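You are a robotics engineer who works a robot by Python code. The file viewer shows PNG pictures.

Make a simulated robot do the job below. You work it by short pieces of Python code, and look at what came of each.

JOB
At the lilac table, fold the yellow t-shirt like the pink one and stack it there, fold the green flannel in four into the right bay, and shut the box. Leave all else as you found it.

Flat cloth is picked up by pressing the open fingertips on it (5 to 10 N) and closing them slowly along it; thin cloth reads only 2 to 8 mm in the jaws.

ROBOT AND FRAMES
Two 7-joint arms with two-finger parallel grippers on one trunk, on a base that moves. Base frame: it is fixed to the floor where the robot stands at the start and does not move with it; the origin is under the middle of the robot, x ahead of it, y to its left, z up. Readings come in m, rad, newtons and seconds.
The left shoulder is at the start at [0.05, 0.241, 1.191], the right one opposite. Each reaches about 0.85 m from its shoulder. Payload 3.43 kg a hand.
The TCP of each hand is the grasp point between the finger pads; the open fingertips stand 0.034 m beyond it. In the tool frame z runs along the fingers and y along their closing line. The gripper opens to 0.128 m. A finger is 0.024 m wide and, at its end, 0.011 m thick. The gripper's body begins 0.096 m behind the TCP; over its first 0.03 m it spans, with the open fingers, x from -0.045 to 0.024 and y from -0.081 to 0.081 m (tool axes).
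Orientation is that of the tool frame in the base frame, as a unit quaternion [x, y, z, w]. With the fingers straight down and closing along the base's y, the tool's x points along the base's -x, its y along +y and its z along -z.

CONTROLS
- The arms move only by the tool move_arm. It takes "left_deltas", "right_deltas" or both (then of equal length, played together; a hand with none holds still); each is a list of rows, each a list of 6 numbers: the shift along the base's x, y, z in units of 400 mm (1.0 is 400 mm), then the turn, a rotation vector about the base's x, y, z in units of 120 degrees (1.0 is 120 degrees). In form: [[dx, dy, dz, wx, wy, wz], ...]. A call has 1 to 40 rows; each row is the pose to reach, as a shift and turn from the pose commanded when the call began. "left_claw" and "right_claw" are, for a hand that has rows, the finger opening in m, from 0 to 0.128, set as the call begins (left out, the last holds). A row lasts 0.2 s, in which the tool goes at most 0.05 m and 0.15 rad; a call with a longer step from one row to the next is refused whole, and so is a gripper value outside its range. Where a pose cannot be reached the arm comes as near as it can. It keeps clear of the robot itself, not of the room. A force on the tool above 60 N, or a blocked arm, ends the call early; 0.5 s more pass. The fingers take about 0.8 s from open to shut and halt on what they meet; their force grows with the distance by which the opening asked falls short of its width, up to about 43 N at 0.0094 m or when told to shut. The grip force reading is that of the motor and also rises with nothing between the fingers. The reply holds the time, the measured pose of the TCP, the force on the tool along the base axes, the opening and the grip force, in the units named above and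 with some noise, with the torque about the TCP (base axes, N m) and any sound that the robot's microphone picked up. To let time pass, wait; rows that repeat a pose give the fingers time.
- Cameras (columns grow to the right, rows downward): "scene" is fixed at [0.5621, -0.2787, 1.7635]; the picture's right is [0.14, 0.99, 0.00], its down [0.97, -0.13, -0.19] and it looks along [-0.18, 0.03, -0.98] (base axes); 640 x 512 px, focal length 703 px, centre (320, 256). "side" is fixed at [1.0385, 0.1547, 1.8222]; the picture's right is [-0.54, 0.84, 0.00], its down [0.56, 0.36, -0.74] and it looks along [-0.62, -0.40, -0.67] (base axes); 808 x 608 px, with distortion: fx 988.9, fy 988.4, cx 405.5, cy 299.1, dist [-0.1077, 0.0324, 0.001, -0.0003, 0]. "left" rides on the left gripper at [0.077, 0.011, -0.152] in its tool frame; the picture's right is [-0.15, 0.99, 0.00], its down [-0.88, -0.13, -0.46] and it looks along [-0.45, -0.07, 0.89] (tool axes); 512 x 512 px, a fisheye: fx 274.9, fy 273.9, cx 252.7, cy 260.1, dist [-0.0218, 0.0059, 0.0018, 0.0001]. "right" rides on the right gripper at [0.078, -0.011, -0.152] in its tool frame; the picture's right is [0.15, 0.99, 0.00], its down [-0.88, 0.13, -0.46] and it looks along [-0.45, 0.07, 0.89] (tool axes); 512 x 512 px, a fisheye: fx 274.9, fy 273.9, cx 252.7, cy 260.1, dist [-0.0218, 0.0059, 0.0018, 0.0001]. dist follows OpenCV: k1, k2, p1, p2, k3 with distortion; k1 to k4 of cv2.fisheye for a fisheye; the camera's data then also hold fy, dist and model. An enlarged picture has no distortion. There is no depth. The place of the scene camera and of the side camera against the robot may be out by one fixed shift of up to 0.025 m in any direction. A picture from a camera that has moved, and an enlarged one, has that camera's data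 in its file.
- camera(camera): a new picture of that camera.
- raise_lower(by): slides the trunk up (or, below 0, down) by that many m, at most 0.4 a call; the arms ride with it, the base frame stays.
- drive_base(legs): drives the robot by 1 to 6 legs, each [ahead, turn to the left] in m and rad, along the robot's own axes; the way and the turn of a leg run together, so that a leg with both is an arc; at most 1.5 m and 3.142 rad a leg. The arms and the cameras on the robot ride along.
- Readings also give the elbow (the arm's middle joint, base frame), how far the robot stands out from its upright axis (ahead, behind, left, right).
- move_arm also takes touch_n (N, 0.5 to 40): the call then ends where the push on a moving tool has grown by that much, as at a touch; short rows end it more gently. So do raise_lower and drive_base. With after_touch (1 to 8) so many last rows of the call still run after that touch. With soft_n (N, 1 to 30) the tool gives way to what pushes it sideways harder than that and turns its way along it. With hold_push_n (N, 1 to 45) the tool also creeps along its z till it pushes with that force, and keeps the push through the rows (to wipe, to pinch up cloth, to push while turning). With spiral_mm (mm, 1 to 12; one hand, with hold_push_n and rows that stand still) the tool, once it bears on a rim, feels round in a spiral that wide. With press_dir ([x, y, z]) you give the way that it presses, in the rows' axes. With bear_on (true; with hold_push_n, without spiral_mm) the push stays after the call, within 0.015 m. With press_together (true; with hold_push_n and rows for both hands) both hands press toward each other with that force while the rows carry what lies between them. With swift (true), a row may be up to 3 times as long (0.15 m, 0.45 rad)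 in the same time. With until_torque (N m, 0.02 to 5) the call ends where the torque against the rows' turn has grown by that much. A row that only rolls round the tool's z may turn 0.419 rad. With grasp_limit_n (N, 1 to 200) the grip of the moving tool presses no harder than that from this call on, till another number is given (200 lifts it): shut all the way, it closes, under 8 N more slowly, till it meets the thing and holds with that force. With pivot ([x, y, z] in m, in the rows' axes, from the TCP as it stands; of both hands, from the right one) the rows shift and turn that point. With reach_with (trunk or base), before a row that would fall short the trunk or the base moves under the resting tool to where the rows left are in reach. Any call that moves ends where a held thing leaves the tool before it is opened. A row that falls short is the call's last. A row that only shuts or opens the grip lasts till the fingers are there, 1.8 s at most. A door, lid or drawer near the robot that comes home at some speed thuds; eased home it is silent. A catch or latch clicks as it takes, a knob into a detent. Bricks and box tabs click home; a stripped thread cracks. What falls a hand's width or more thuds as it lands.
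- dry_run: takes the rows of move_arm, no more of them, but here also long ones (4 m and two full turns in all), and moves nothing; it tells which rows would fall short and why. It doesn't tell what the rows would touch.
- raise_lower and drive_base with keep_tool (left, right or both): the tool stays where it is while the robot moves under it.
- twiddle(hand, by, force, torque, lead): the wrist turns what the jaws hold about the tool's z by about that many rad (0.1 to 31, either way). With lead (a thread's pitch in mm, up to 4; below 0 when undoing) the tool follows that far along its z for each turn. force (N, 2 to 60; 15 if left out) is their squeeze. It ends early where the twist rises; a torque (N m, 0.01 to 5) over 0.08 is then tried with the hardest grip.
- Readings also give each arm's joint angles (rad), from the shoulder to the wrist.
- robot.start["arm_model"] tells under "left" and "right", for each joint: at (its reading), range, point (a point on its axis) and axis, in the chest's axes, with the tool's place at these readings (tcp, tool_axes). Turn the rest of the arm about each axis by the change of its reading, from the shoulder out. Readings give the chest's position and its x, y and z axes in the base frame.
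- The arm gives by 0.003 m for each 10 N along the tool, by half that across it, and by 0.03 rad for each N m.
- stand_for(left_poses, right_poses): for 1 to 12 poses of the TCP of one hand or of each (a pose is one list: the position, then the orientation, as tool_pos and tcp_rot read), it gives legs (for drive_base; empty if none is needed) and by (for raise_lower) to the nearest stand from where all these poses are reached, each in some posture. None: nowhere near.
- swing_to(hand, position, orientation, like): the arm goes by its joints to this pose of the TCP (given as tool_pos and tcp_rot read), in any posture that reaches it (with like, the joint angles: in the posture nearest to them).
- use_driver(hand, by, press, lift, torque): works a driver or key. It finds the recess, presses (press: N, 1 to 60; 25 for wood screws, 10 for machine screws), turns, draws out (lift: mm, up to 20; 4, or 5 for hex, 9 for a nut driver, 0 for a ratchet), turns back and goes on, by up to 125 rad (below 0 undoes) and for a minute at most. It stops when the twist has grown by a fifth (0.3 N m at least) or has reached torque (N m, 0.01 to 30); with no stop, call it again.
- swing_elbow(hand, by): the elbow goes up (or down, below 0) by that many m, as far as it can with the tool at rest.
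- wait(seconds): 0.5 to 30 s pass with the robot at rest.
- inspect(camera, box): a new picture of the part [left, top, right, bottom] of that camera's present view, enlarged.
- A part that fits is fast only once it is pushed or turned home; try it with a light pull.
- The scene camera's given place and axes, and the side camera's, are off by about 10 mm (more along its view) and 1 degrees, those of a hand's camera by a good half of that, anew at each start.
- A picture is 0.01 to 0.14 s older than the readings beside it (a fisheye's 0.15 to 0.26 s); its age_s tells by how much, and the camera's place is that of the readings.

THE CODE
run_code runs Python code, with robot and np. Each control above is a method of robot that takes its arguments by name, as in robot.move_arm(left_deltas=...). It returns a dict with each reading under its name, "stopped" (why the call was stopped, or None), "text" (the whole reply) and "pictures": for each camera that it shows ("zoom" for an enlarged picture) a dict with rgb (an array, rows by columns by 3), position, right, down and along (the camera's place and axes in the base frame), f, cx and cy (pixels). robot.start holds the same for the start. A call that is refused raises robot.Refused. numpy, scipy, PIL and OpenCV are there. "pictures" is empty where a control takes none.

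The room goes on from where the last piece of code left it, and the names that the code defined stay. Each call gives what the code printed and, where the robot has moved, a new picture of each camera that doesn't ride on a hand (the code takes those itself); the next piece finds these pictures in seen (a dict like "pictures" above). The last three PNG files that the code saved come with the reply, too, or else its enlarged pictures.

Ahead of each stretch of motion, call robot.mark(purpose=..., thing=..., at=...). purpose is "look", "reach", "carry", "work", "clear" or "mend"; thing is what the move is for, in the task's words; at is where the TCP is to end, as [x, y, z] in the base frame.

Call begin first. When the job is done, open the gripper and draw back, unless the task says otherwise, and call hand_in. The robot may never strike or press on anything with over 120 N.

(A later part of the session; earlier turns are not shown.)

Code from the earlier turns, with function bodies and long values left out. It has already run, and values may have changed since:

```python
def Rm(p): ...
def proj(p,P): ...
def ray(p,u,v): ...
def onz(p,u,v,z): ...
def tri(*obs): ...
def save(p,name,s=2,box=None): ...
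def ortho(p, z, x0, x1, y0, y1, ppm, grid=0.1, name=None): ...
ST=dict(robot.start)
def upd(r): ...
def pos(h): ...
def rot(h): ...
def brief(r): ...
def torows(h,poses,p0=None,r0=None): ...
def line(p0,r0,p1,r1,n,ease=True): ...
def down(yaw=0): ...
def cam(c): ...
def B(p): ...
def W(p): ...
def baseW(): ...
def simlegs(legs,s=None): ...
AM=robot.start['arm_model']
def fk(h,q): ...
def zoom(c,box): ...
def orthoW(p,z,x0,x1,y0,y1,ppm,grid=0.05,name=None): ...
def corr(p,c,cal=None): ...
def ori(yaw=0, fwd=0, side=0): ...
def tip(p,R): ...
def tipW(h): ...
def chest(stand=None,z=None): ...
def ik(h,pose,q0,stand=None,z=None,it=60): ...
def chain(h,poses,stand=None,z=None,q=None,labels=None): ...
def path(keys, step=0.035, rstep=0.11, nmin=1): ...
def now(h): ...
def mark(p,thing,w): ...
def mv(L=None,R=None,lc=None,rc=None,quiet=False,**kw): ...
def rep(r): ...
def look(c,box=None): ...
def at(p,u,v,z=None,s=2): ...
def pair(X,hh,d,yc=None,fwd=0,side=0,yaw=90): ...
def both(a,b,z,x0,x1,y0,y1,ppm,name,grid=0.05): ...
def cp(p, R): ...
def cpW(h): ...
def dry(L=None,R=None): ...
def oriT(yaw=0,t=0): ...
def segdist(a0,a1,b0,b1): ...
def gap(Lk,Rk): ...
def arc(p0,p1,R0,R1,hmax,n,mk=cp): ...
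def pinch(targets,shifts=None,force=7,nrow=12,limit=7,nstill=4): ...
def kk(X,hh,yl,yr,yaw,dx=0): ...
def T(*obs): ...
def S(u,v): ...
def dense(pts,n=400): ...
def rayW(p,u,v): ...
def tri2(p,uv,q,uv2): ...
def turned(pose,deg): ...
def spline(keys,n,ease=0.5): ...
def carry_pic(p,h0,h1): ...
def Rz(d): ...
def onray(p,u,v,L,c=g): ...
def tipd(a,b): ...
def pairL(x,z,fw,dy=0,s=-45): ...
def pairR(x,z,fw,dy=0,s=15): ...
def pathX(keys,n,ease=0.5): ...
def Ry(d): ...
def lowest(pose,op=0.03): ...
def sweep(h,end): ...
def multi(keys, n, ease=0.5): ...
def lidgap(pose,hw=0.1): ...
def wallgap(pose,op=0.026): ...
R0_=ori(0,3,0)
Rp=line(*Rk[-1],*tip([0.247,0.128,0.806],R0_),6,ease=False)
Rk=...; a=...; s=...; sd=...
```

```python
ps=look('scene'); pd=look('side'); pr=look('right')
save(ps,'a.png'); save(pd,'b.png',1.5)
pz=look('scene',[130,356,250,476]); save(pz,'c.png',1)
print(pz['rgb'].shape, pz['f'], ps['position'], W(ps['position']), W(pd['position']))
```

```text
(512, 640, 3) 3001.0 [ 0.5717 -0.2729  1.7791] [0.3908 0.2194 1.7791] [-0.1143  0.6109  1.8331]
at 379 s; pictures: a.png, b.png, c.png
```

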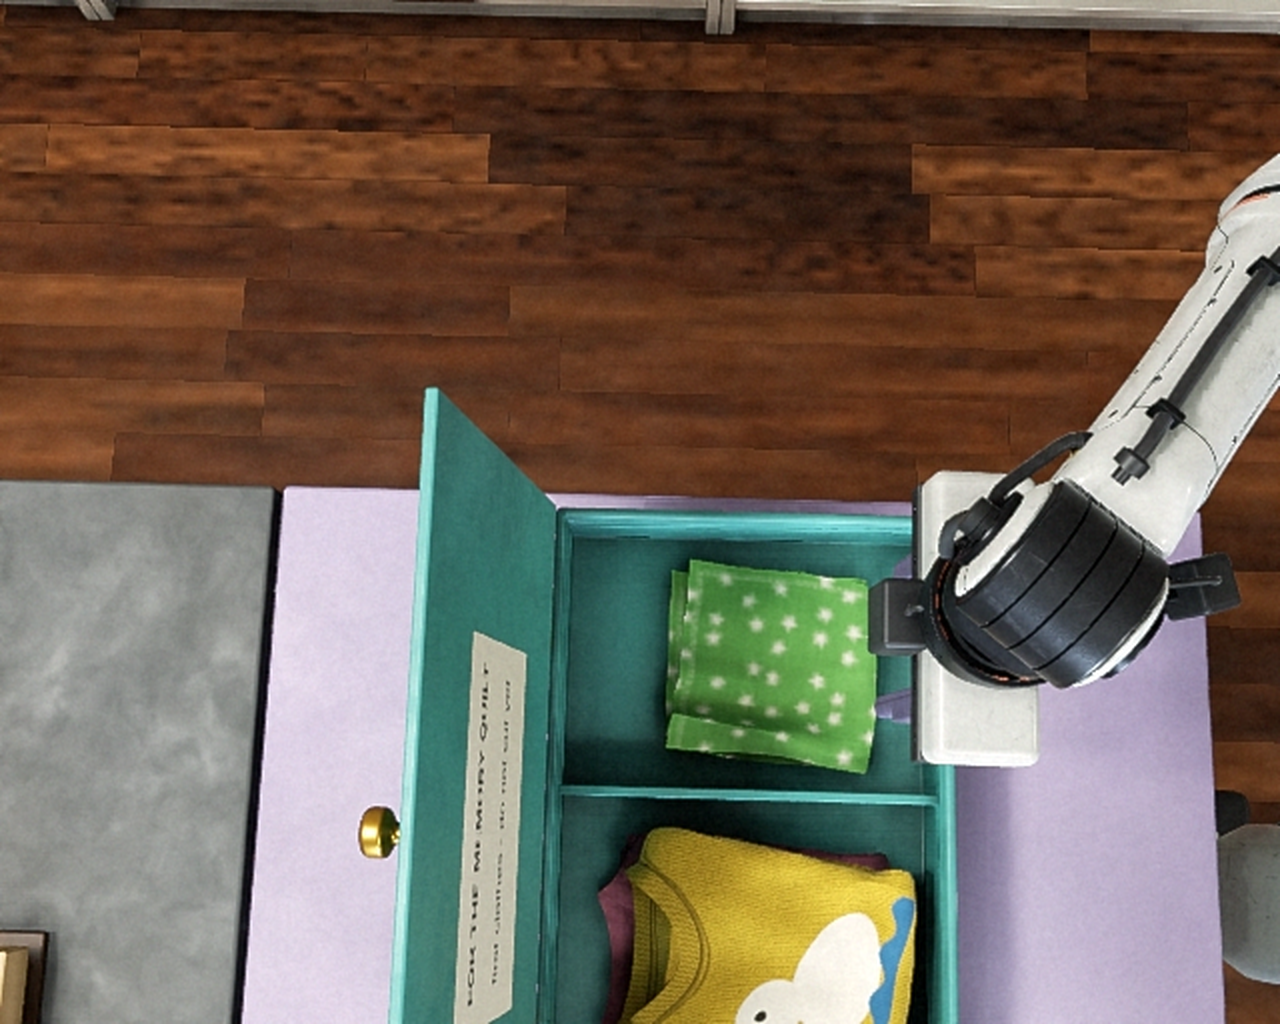

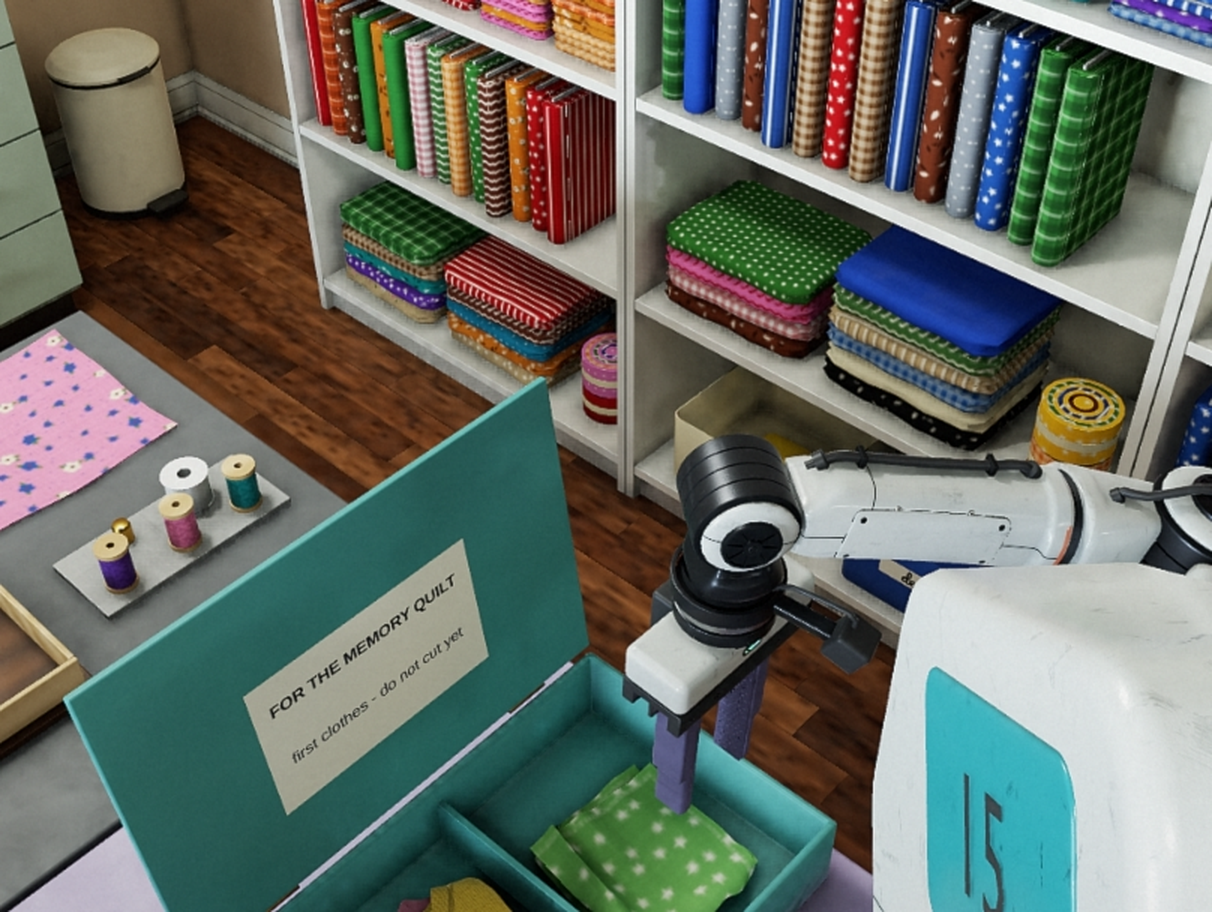

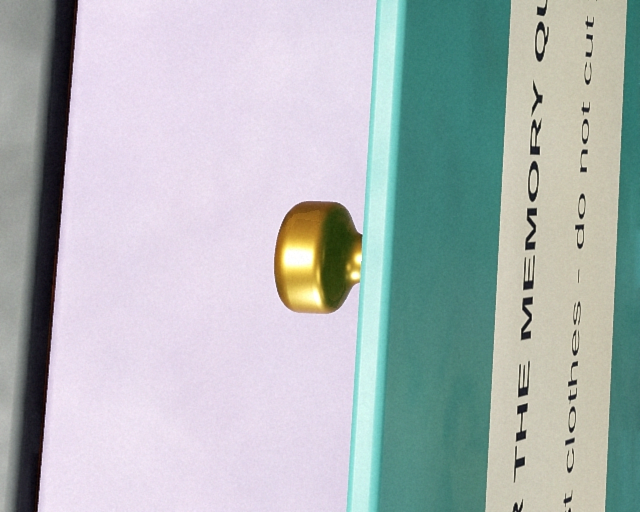

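```python
z1=look('scene',[195,180,305,290]); save(z1,'a.png',2)
z2=look('side',[340,400,440,480]); save(z2,'b.png',2)
z3=look('side',[320,230,420,310]); save(z3,'c.png',2)
print(z1['rgb'].shape,z2['rgb'].shape,z3['rgb'].shape)
print({k:v for k,v in ST.items() if 'stand' in k or 'out' in k or 'chest' in k})
```

```text
(512, 640, 3) (609, 808, 3) (609, 808, 3)
{'stands out': [0.48, 0.28, 0.6, 0.57], 'chest position': [0.8562, 0.2468, 1.1912], 'chest axes': [[-0.1774, -0.9841, 0.0001], [0.9841, -0.1774, 0.0001], [-0.0001, 0.0001, 1.0]], "right joints allow a turn about the tool's z of": [2.094, -3.84], "left joints allow a turn about the tool's z of": [4.538, -1.396]}
at 379 s; pictures: a.png, b.png, c.png
```

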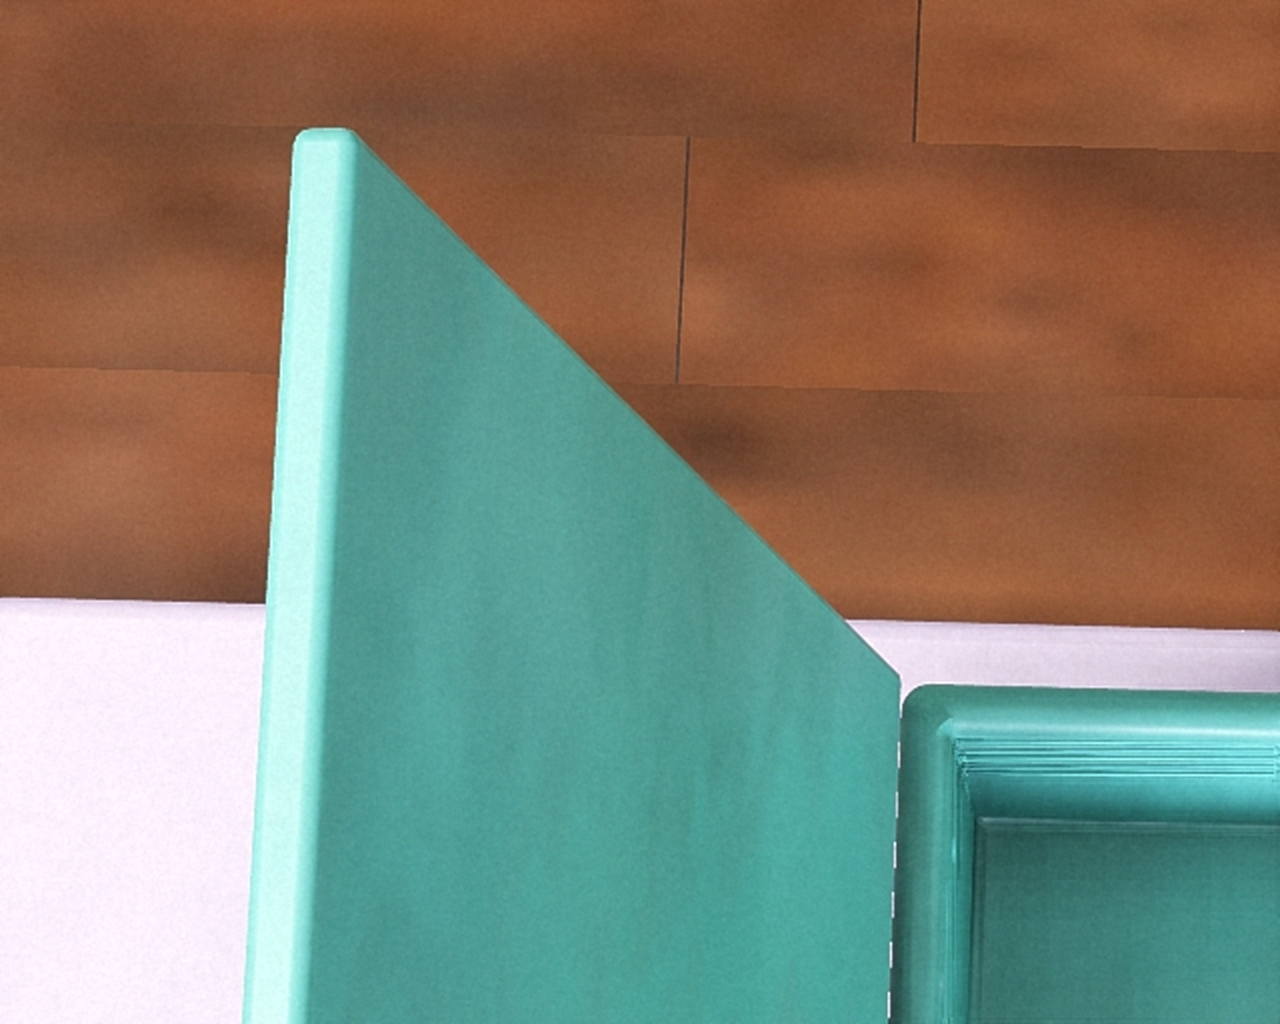

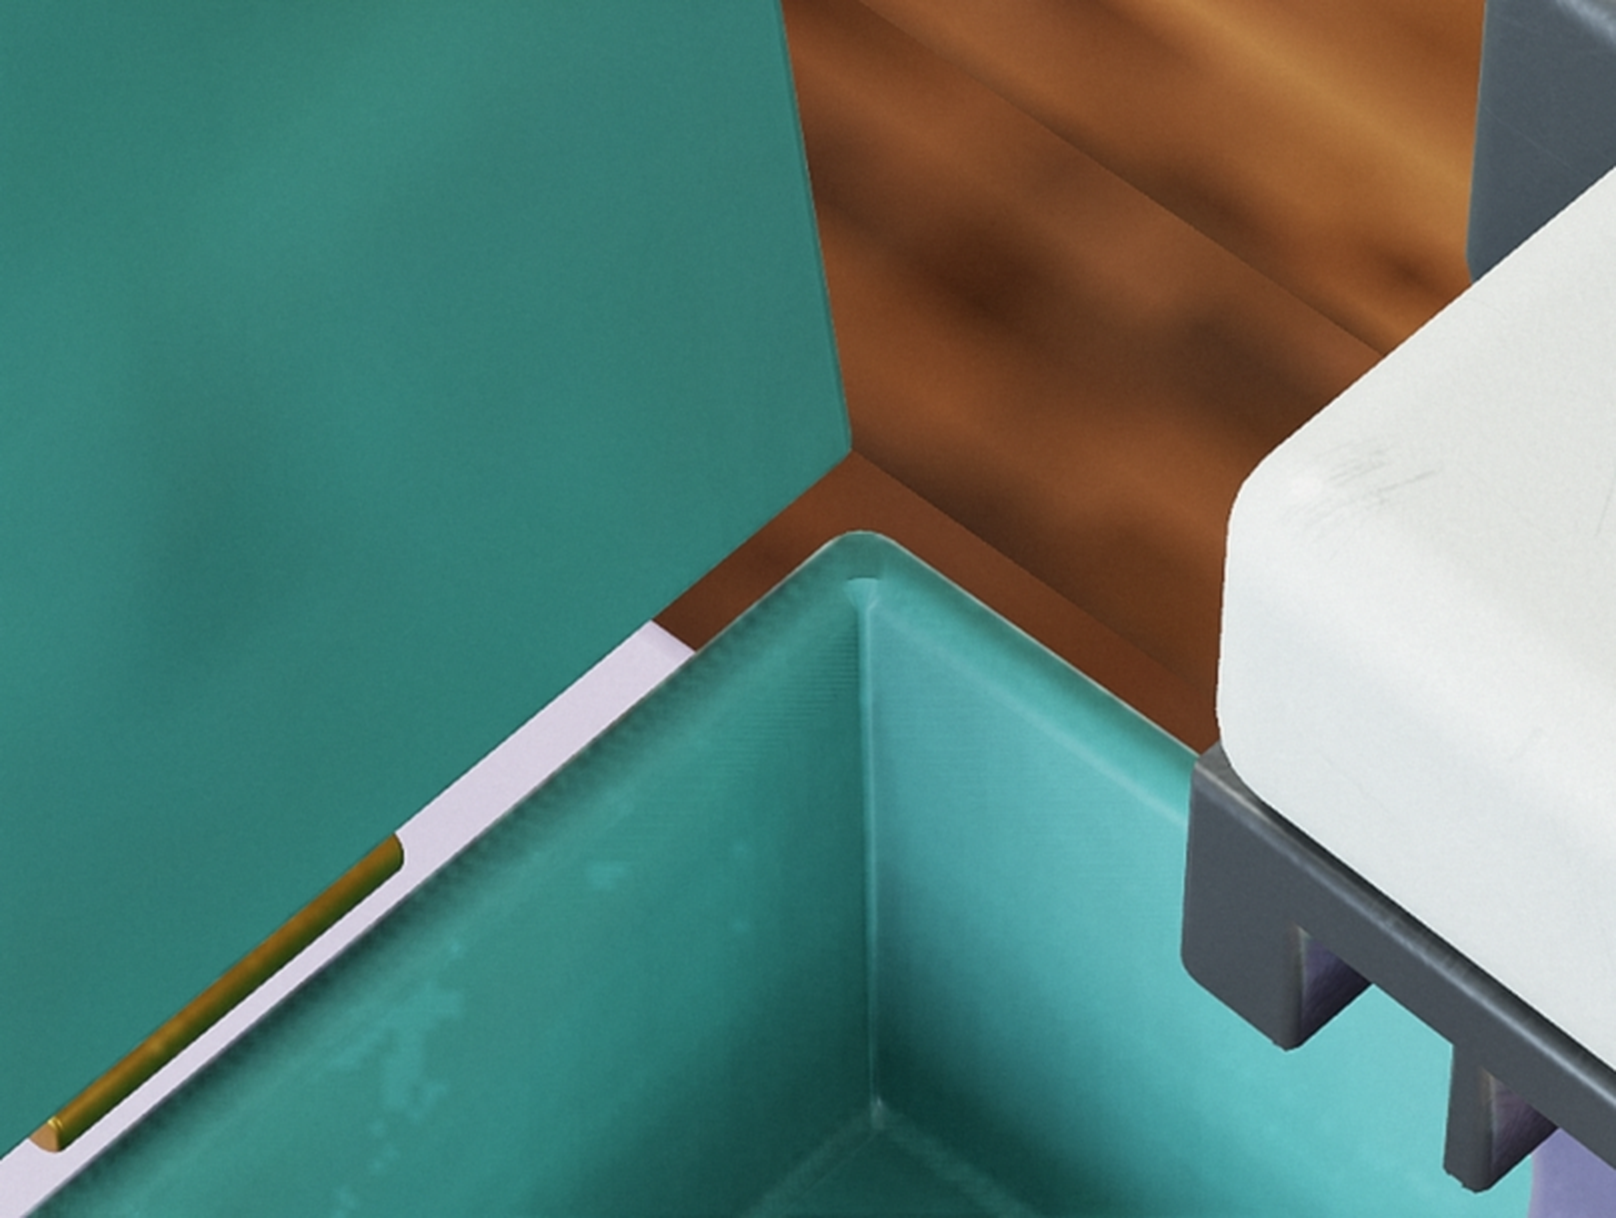

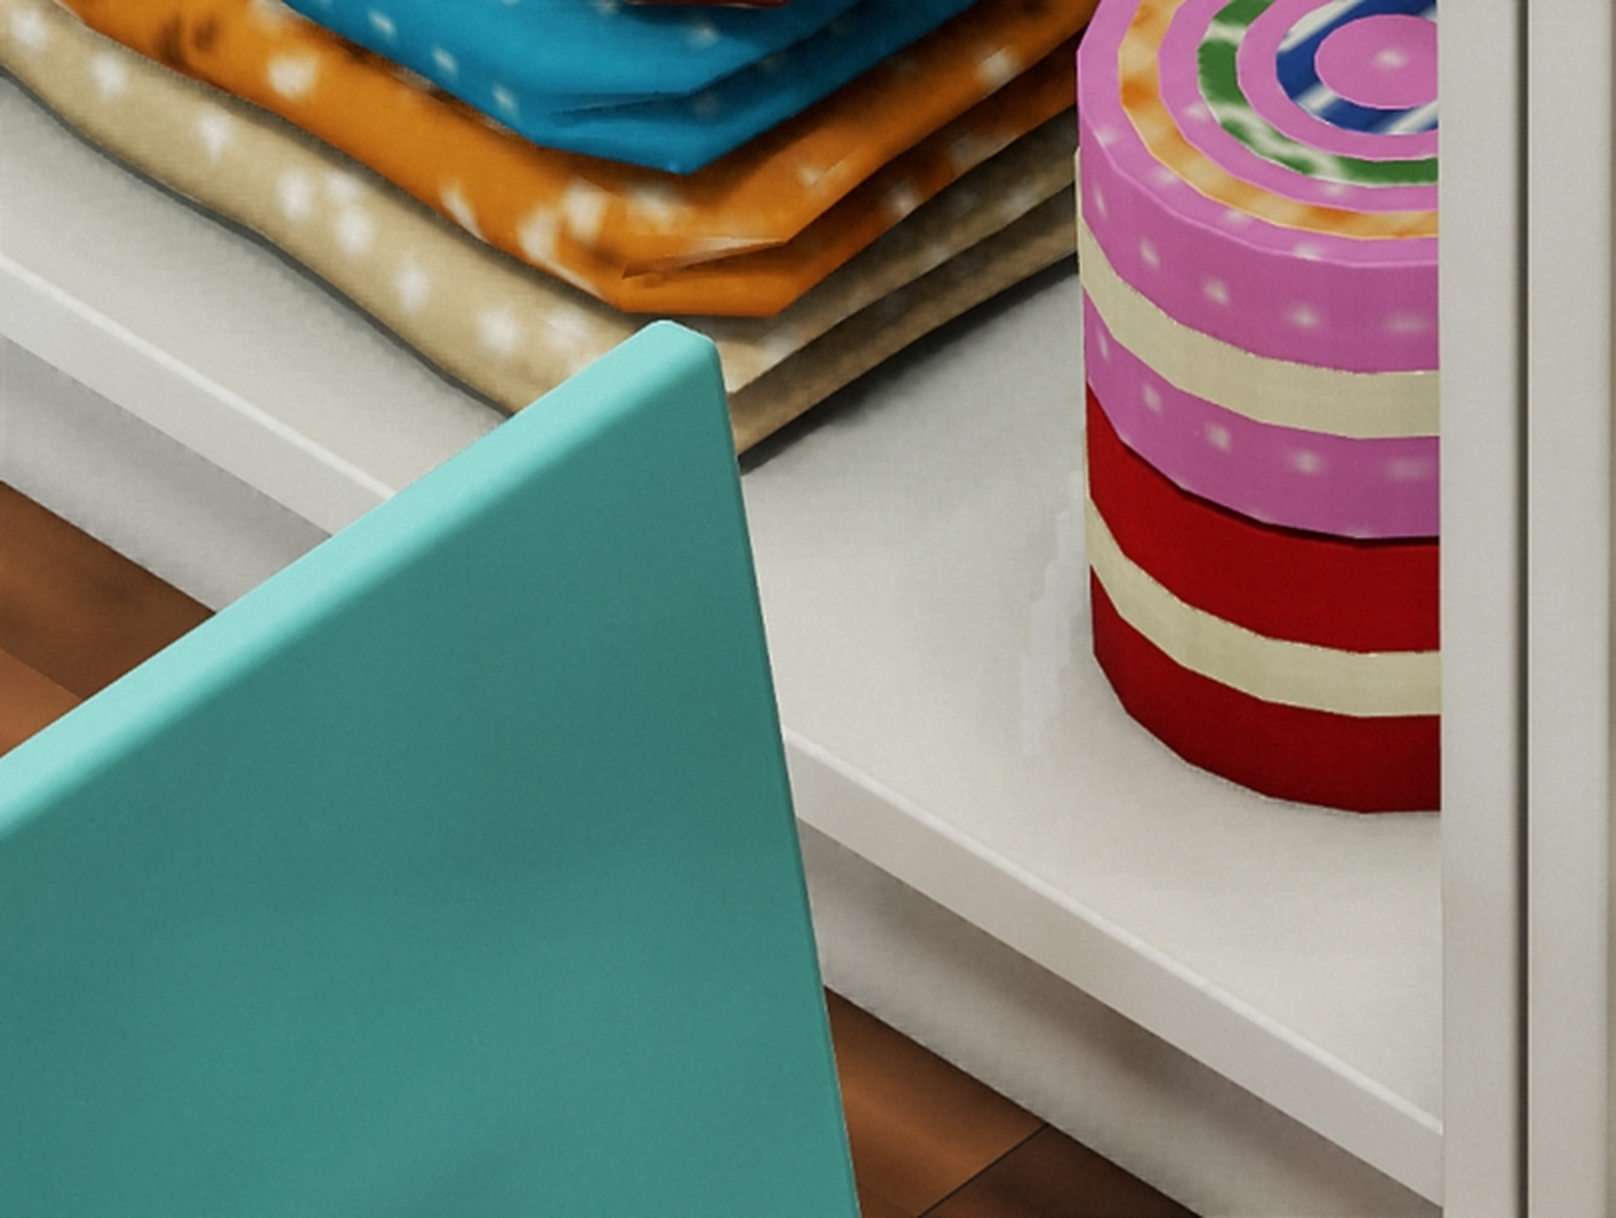

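```python
print('top inner',T((z1,355,130),(z3,716,345)))
print('top outer',T((z1,295,130),(z3,662,318)))
print('bottom inner',T((z1,901,678),(z2,852,447)))
print('rim back corner mid',T((z1,930,712),(z2,862,562)))
print('rim inner corner',T((z1,958,742),(z2,866,600)))
# left top corner on z
a=T((z1,355,130),(z3,716,345))[0]
print('left top',at(pd,68,700,a[2],1.5))
for z in(1.07,1.09,1.11): print(z,'knob',at(pz,312,257,z,1),'top',at(pz,275,257,z,1), 'dia',np.linalg.norm(at(pz,312,201,z,1)-at(pz,312,313,z,1)))
print('edge outer',at(pz,361,257,a[2],1),'inner',at(pz,391,257,a[2],1), at(pz,377,0,a[2],1),at(pz,347,510,a[2],1))
print('front rim',at(ps,958,800,0.87),at(ps,957,1020,0.87),'back rim',at(ps,558,520,0.87),at(ps,540,1020,0.87))
```

```text
top inner (array([0.4968, 0.0301, 1.1411]), [0.0002, 0.0002])
top outer (array([0.503 , 0.0298, 1.14  ]), [0.0, 0.0])
bottom inner (array([0.4586, 0.0279, 0.8714]), [0.0001, 0.0001])
rim back corner mid (array([0.4549, 0.0307, 0.862 ]), [0.0001, 0.0001])
rim inner corner (array([0.4504, 0.0353, 0.8648]), [0.0004, 0.0004])
left top [0.4923 0.4365 1.1411]
1.07 knob [0.5243 0.2372 1.07  ] top [0.5328 0.2376 1.07  ] dia 0.025214368638066368
1.09 knob [0.5205 0.2367 1.09  ] top [0.5288 0.237  1.09  ] dia 0.02450319434011432
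1.11 knob [0.5168 0.2362 1.11  ] top [0.5248 0.2365 1.11  ] dia 0.02379202004216222
edge outer [0.5007 0.2351 1.1411] inner [0.4945 0.2348 1.1411] [0.5011 0.1821 1.1411] [0.5    0.2854 1.1411]
front rim [0.1955 0.2087 0.87  ] [0.1973 0.341  0.87  ] back rim [0.457  0.0373 0.87  ] [0.4529 0.3506 0.87  ]
at 379 s; pictures: none, as the robot has not moved
```

```python
HG=np.array([0.459,0.2365,0.870])
K0=np.array([0.518,0.2365,1.105])
def arcpt(K,deg):
    d=K-HG;a=np.radians(deg)
    return HG+np.array([d[0]*np.cos(a)-d[2]*np.sin(a),d[1],d[0]*np.sin(a)+d[2]*np.cos(a)])
def kpose(K,fwd,a=0.009,b=0.002,yaw=0.6):
    R=ori(yaw,fwd,0);f=np.radians(fwd)
    u=np.array([np.sin(f),0,-np.cos(f)]);w=np.array([np.cos(f),0,np.sin(f)])
    return tip(K+a*u+b*w,R)
poses=[tip([0.40,0.23,1.17],ori(0,3,0)),tip([0.519,0.2365,1.165],ori(0,3,0))]+[kpose(arcpt(K0,d),0) for d in(0,20,40,60,80,98)]
print([np.round(arcpt(K0,d),3) for d in(0,20,40,60,80,98)])
for st,z in(((-0.169,0.407,15),1.19),((-0.169,0.407,20),1.19),((-0.169,0.407,15),1.28),((-0.169,0.407,20),1.28)):
    print(st,z);chain('right',poses,stand=st,z=z)
print(robot.stand_for(right_poses=[list(map(float,p[0]))+list(map(float,p[1].as_quat())) for p in poses])['text'])
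print(AM['right']['range'])
```

```text
[array([0.518, 0.236, 1.105]), array([0.434, 0.236, 1.111]), array([0.353, 0.236, 1.088]), array([0.285, 0.236, 1.039]), array([0.238, 0.236, 0.969]), array([0.218, 0.236, 0.896])]
(-0.169, 0.407, 15) 1.19
r 0 [ 2.27  0.76 -1.88  1.29  1.96 -1.85  0.77] err 0.000 elbow [0.17 0.04 1.34]
r 1 [ 2.01  0.28 -1.74  0.25  1.71 -1.91  0.22] err 0.007 elbow [0.23 0.19 1.32]
r 2 [ 1.9   0.35 -1.74  0.38  1.73 -1.84  0.27] err 0.000 elbow [0.24 0.17 1.28]
r 3 [ 2.08  0.71 -1.86  1.18  1.9  -1.77  0.69] err 0.000 elbow [0.2  0.06 1.31]
r 4 [ 2.15  0.92 -1.86  1.64  1.92 -1.72  0.95] err 0.000 elbow [0.17 0.01 1.3 ]
r 5 [ 2.08  1.07 -1.82  1.99  1.87 -1.66  1.15] err 0.000 elbow [ 0.15 -0.03  1.27]
r 6 [ 1.89  1.17 -1.78  2.23  1.72 -1.56  1.29] err 0.000 elbow [ 0.14 -0.05  1.23]
r 7 [ 1.62  1.2  -1.75  2.3   1.49 -1.46  1.36] err 0.000 elbow [ 0.14 -0.05  1.19]
(-0.169, 0.407, 20) 1.19
r 0 [ 2.34  0.89 -1.92  1.39  1.95 -1.88  0.82] err 0.000 elbow [0.18 0.03 1.33]
r 1 [ 2.09  0.51 -1.89  0.55  1.83 -1.88  0.36] err 0.000 elbow [0.24 0.16 1.32]
r 2 [ 1.98  0.59 -1.85  0.69  1.82 -1.8   0.41] err 0.000 elbow [0.25 0.13 1.29]
r 3 [ 2.15  0.86 -1.9   1.29  1.89 -1.78  0.74] err 0.000 elbow [0.21 0.05 1.3 ]
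r 4 [ 2.2   1.06 -1.88  1.72  1.9  -1.77  0.99] err 0.000 elbow [0.18 0.   1.28]
r 5 [ 2.11  1.22 -1.82  2.07  1.86 -1.72  1.19] err 0.000 elbow [ 0.16 -0.03  1.25]
r 6 [ 1.89  1.32 -1.76  2.3   1.71 -1.61  1.31] err 0.000 elbow [ 0.15 -0.05  1.22]
r 7 [ 1.59  1.35 -1.73  2.38  1.47 -1.47  1.37] err 0.000 elbow [ 0.14 -0.05  1.19]
(-0.169, 0.407, 15) 1.28
r 0 [ 2.02  0.88 -1.72  1.5   1.8  -1.75  0.87] err 0.000 elbow [0.19 0.02 1.37]
r 1 [ 1.91  0.51 -1.77  0.71  1.76 -1.73  0.45] err 0.000 elbow [0.23 0.13 1.37]
r 2 [ 1.78  0.51 -1.74  0.7   1.74 -1.67  0.43] err 0.000 elbow [0.24 0.13 1.33]
r 3 [ 1.88  0.8  -1.78  1.33  1.77 -1.64  0.76] err 0.000 elbow [0.21 0.04 1.35]
r 4 [ 1.89  0.99 -1.78  1.75  1.76 -1.6   1.  ] err 0.000 elbow [ 0.18 -0.01  1.34]
r 5 [ 1.78  1.12 -1.75  2.06  1.66 -1.54  1.18] err 0.000 elbow [ 0.16 -0.03  1.31]
r 6 [ 1.55  1.17 -1.73  2.22  1.45 -1.43  1.31] err 0.000 elbow [ 0.15 -0.05  1.27]
r 7 [ 1.27  1.15 -1.7   2.21  1.23 -1.33  1.36] err 0.000 elbow [ 0.14 -0.04  1.24]
(-0.169, 0.407, 20) 1.28
r 0 [ 2.05  1.03 -1.72  1.59  1.78 -1.79  0.91] err 0.000 elbow [0.2  0.01 1.36]
r 1 [ 1.96  0.7  -1.8   0.89  1.76 -1.73  0.53] err 0.000 elbow [0.24 0.1  1.37]
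r 2 [ 1.82  0.71 -1.77  0.89  1.74 -1.66  0.51] err 0.000 elbow [0.25 0.1  1.34]
r 3 [ 1.92  0.96 -1.79  1.43  1.76 -1.66  0.8 ] err 0.000 elbow [0.22 0.03 1.34]
r 4 [ 1.91  1.14 -1.78  1.83  1.74 -1.64  1.03] err 0.000 elbow [ 0.19 -0.01  1.33]
r 5 [ 1.78  1.27 -1.74  2.13  1.64 -1.57  1.2 ] err 0.000 elbow [ 0.16 -0.04  1.3 ]
r 6 [ 1.52  1.32 -1.71  2.3   1.43 -1.44  1.32] err 0.000 elbow [ 0.15 -0.05  1.27]
r 7 [ 1.23  1.29 -1.68  2.28  1.2  -1.31  1.39] err 0.000 elbow [ 0.15 -0.04  1.24]
legs: [[0.0, 0.785], [-0.1061, 0.0], [0.0, 0.262]]
by: 0.0
[[-1.15192, 2.96706], [-0.40143, 2.56563], [-2.56563, 2.56563], [0.03491, 2.51327], [-2.86234, 2.86234], [-2.00713, 2.00713], [-3.00197, 3.00197]]
at 379 s; pictures: scene, side
```

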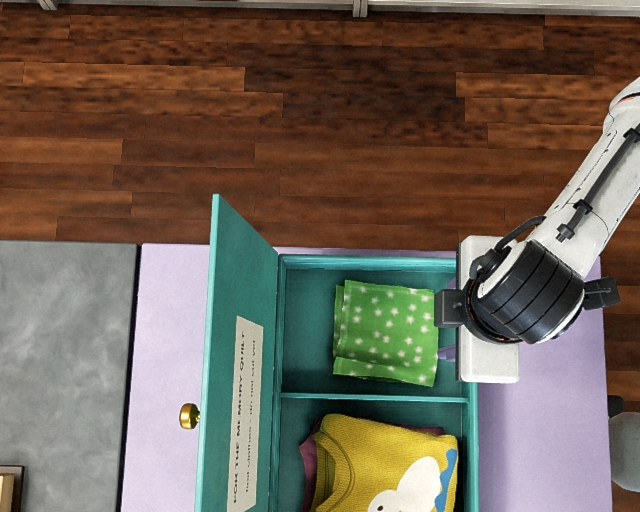

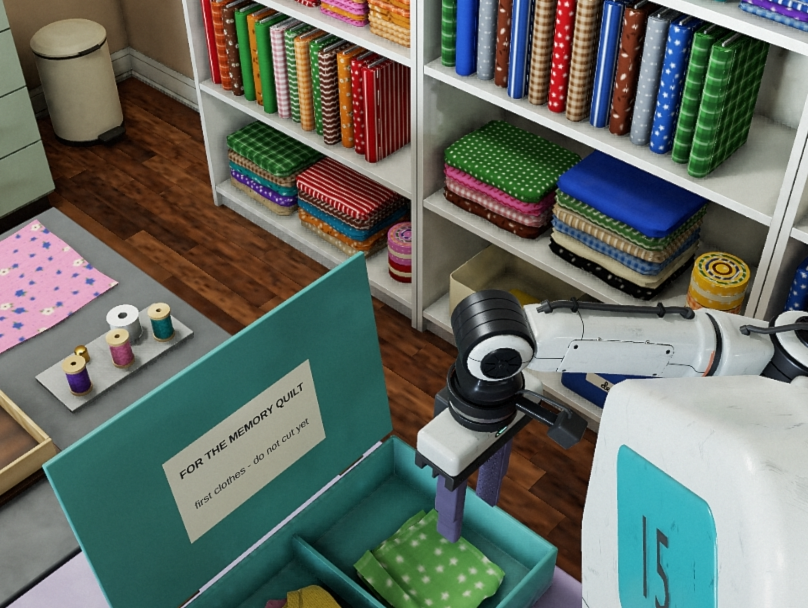

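```python
pl=look('left'); save(pl,'a.png'); save(look('right'),'b.png')
print({k:np.round(W(v),3) for k,v in ST.items() if 'elbow' in k})
```

```text
{'left_elbow': array([-0.037,  0.949,  1.203]), 'right_elbow': array([ 0.049, -0.091,  1.185])}
at 379 s; pictures: a.png, b.png
```

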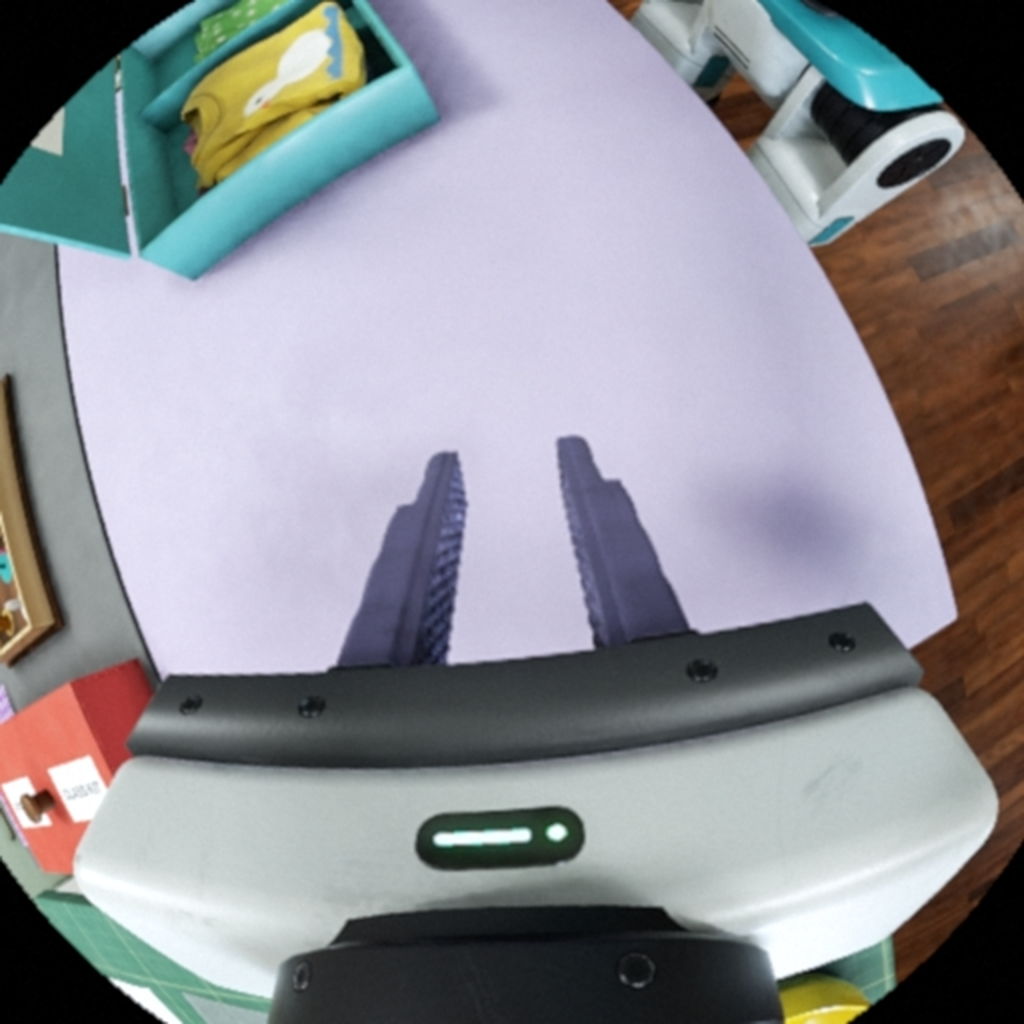

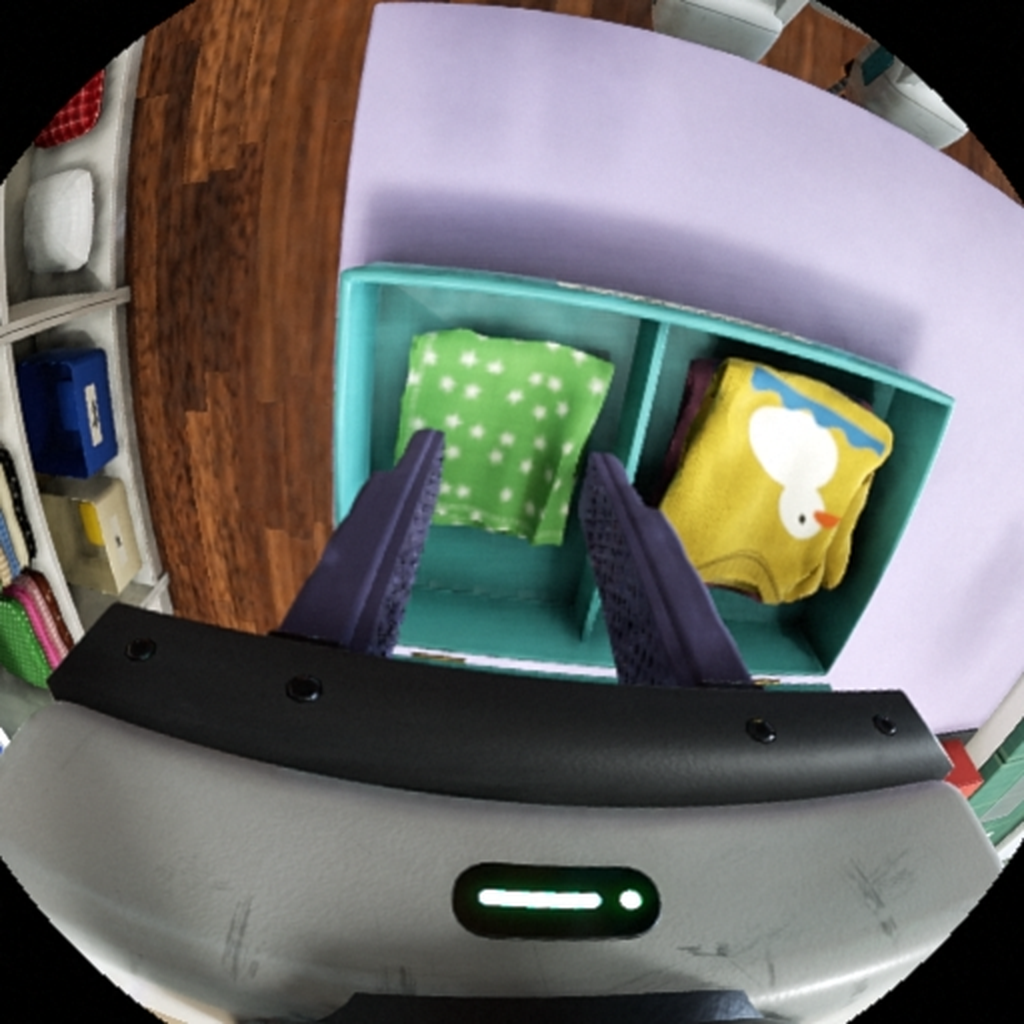

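```python
mark('reach','box lid knob',[0.519,0.2365,1.13])
r=upd(robot.raise_lower(by=0.10)); rep(r)
if r['stopped'] is None:
    r=upd(robot.drive_base(legs=[[0,float(np.radians(17.4))]])); rep(r)
```

```text
t 380.6 stopped None base [-0.169  0.407 -0.382] chest z 1.2295
   left tip [0.2442 0.738  0.9906] F [1.5 1.4 0.5] w 0.0359 g 0.0 q [ 1.77  1.37 -1.78  1.75  2.04 -1.4   1.57]
   right tip [0.2548 0.1282 1.03  ] F [-0.  -0.5 -1.5] w 0.0503 g 0.1 q [ 1.52  1.05 -1.28  1.97  1.6  -1.78  0.92]
   * right hand out of reach, approached as far as the arm can row 1
t 382.1 stopped None base [-0.167  0.41  16.692] chest z 1.2295
   left tip [0.1296 0.8442 0.9907] F [-0.6  2.   1.4] w 0.0359 g 0.2 q [ 1.76  1.37 -1.78  1.75  2.04 -1.4   1.57]
   right tip [0.319  0.2649 1.0309] F [-0.2 -0.4 -1.1] w 0.0503 g 0.1 q [ 1.52  1.05 -1.27  1.97  1.6  -1.78  0.92]
at 382 s; pictures: scene, side
```

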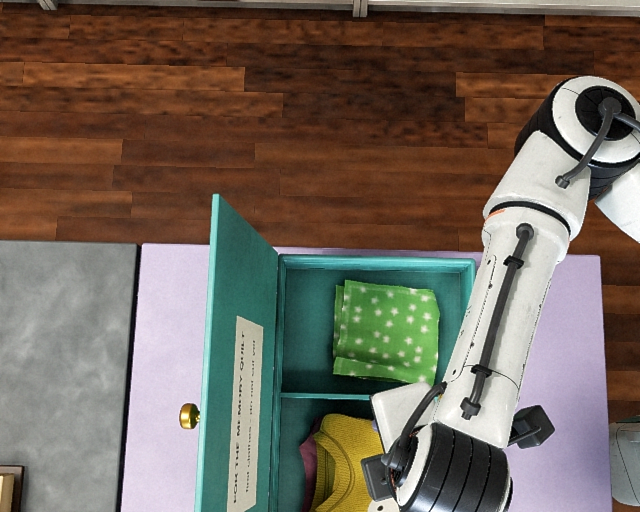

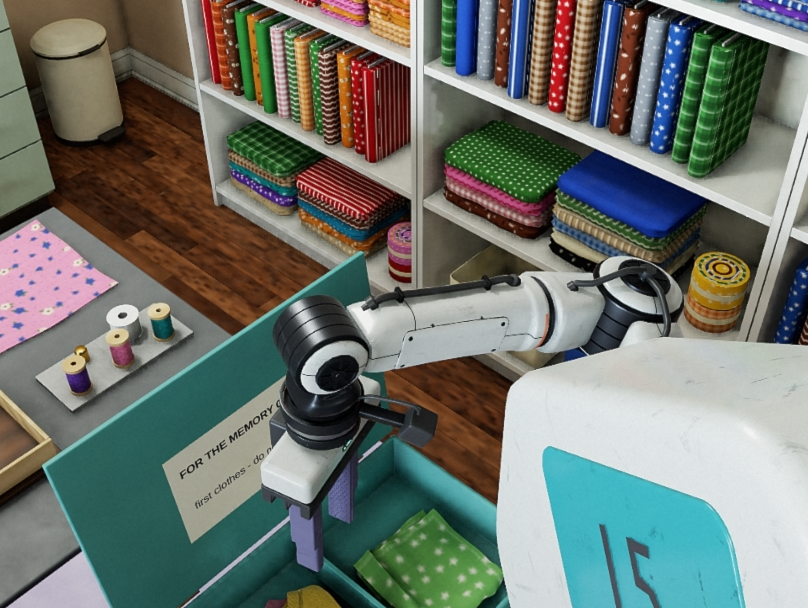

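```python
chain('right',poses)
keys=[now('right'),tip([0.375,0.25,1.135],ori(8,5,0)),tip([0.455,0.24,1.166],ori(2,6,0)),tip([0.520,0.2365,1.160],ori(0.6,3,0))]
P=spline(keys,10,0.5)
for p in P: print(np.round(W(p[0]+p[1].apply([0,0,0.034])),3),lidgap(p))
dry(R=P)
arc=[kpose(arcpt(K0,d),0) for d in np.linspace(0,98,15)]
dry(R=P+line(*P[-1],*arc[0],3)+arc[1:])
```

```text
r 0 [ 2.19  0.87 -1.83  1.42  1.89 -1.82  0.83] err 0.000 elbow [0.18 0.03 1.35]
r 1 [ 2.    0.48 -1.83  0.58  1.81 -1.81  0.38] err 0.000 elbow [0.23 0.15 1.34]
r 2 [ 1.88  0.53 -1.79  0.66  1.78 -1.74  0.4 ] err 0.000 elbow [0.24 0.14 1.31]
r 3 [ 2.02  0.82 -1.84  1.29  1.85 -1.72  0.74] err 0.000 elbow [0.21 0.05 1.32]
r 4 [ 2.06  1.01 -1.83  1.72  1.84 -1.69  0.98] err 0.000 elbow [ 0.18 -0.    1.31]
r 5 [ 1.96  1.16 -1.79  2.06  1.77 -1.62  1.17] err 0.000 elbow [ 0.16 -0.03  1.28]
r 6 [ 1.74  1.24 -1.75  2.26  1.6  -1.52  1.3 ] err 0.000 elbow [ 0.14 -0.05  1.25]
r 7 [ 1.45  1.24 -1.72  2.3   1.36 -1.4   1.36] err 0.000 elbow [ 0.14 -0.05  1.21]
[0.323 0.263 1.05 ] 0.105
[0.331 0.26  1.074] 0.1
[0.345 0.257 1.1  ] 0.091
[0.363 0.252 1.124] 0.078
[0.386 0.248 1.143] 0.06
[0.417 0.244 1.158] 0.033
[0.451 0.24  1.166] 0.005
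[0.479 0.238 1.166] -0.025
[0.502 0.237 1.164] -0.05
[0.52  0.236 1.16 ] -0.069
dry: every row is in reach
dry: every row is in reach
at 382 s; pictures: scene, side
```

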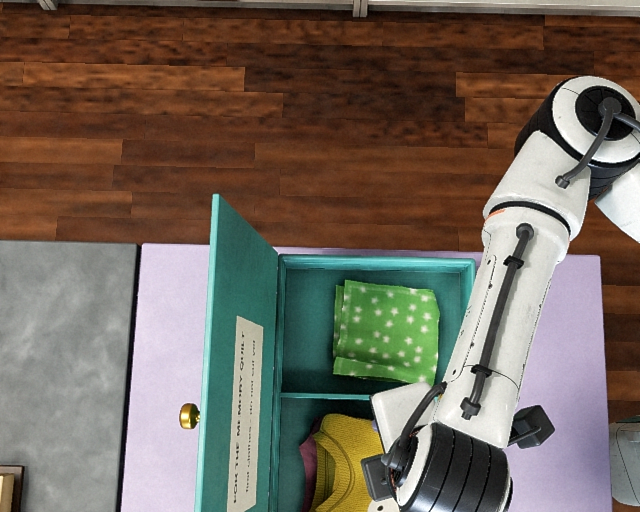

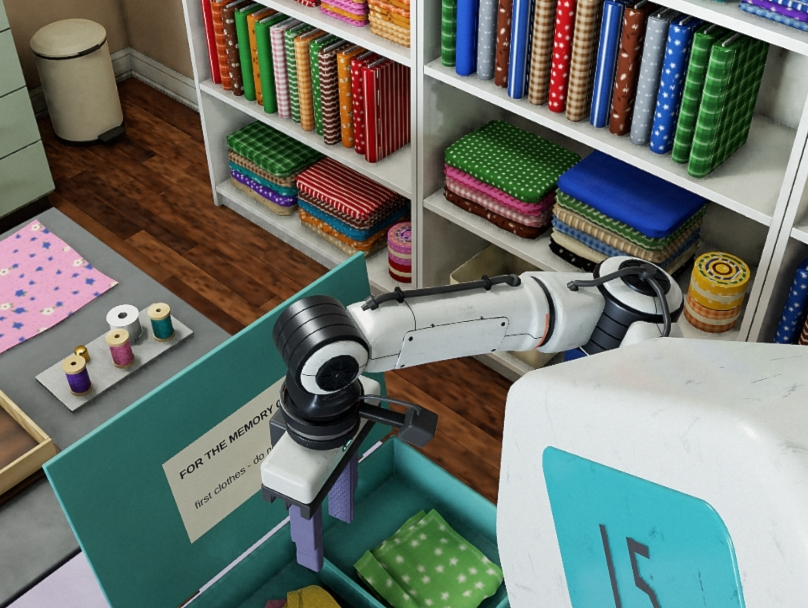

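```python
mark('reach','box lid knob',[0.520,0.2365,1.194])
r=mv(R=P,rc=0.05)
import time; time.sleep(0.3)
pr=look('right'); save(pr,'a.png')
uv=proj(pr,B(K0))[0];print(uv)
zr=look('right',[int(uv[0]-45),int(uv[1]-55),int(uv[0]+45),int(uv[1]+35)]); save(zr,'b.png',2)
print(W(zr['position']),zr['f'],zr['rgb'].shape, proj(zr,B(K0))*2)
zs=look('side',[180,220,320,360]);save(zs,'c.png',1.5)
```

```text
t 384.5 stopped None base [-0.167  0.41  16.692] chest z 1.2294
   left tip [0.1292 0.8446 0.9907] F [-0.5  1.1  1.4] w 0.0359 g 0.1 q [ 1.77  1.37 -1.78  1.75  2.04 -1.4   1.57]
   right tip [0.5196 0.2367 1.1608] F [-0.2 -1.7  0.6] w 0.0503 g 0.1 q [ 1.92  0.49 -1.56  0.58  1.58 -1.88  0.37]
   * right joints allow a turn about the tool's z of [2.618, -3.316]
[256.8234 209.2604]
[0.4409 0.224  1.3393] 1439.5 (512, 512, 3) [[517.3238 651.9391]]
at 384 s; pictures: scene, side, a.png, b.png, c.png
```

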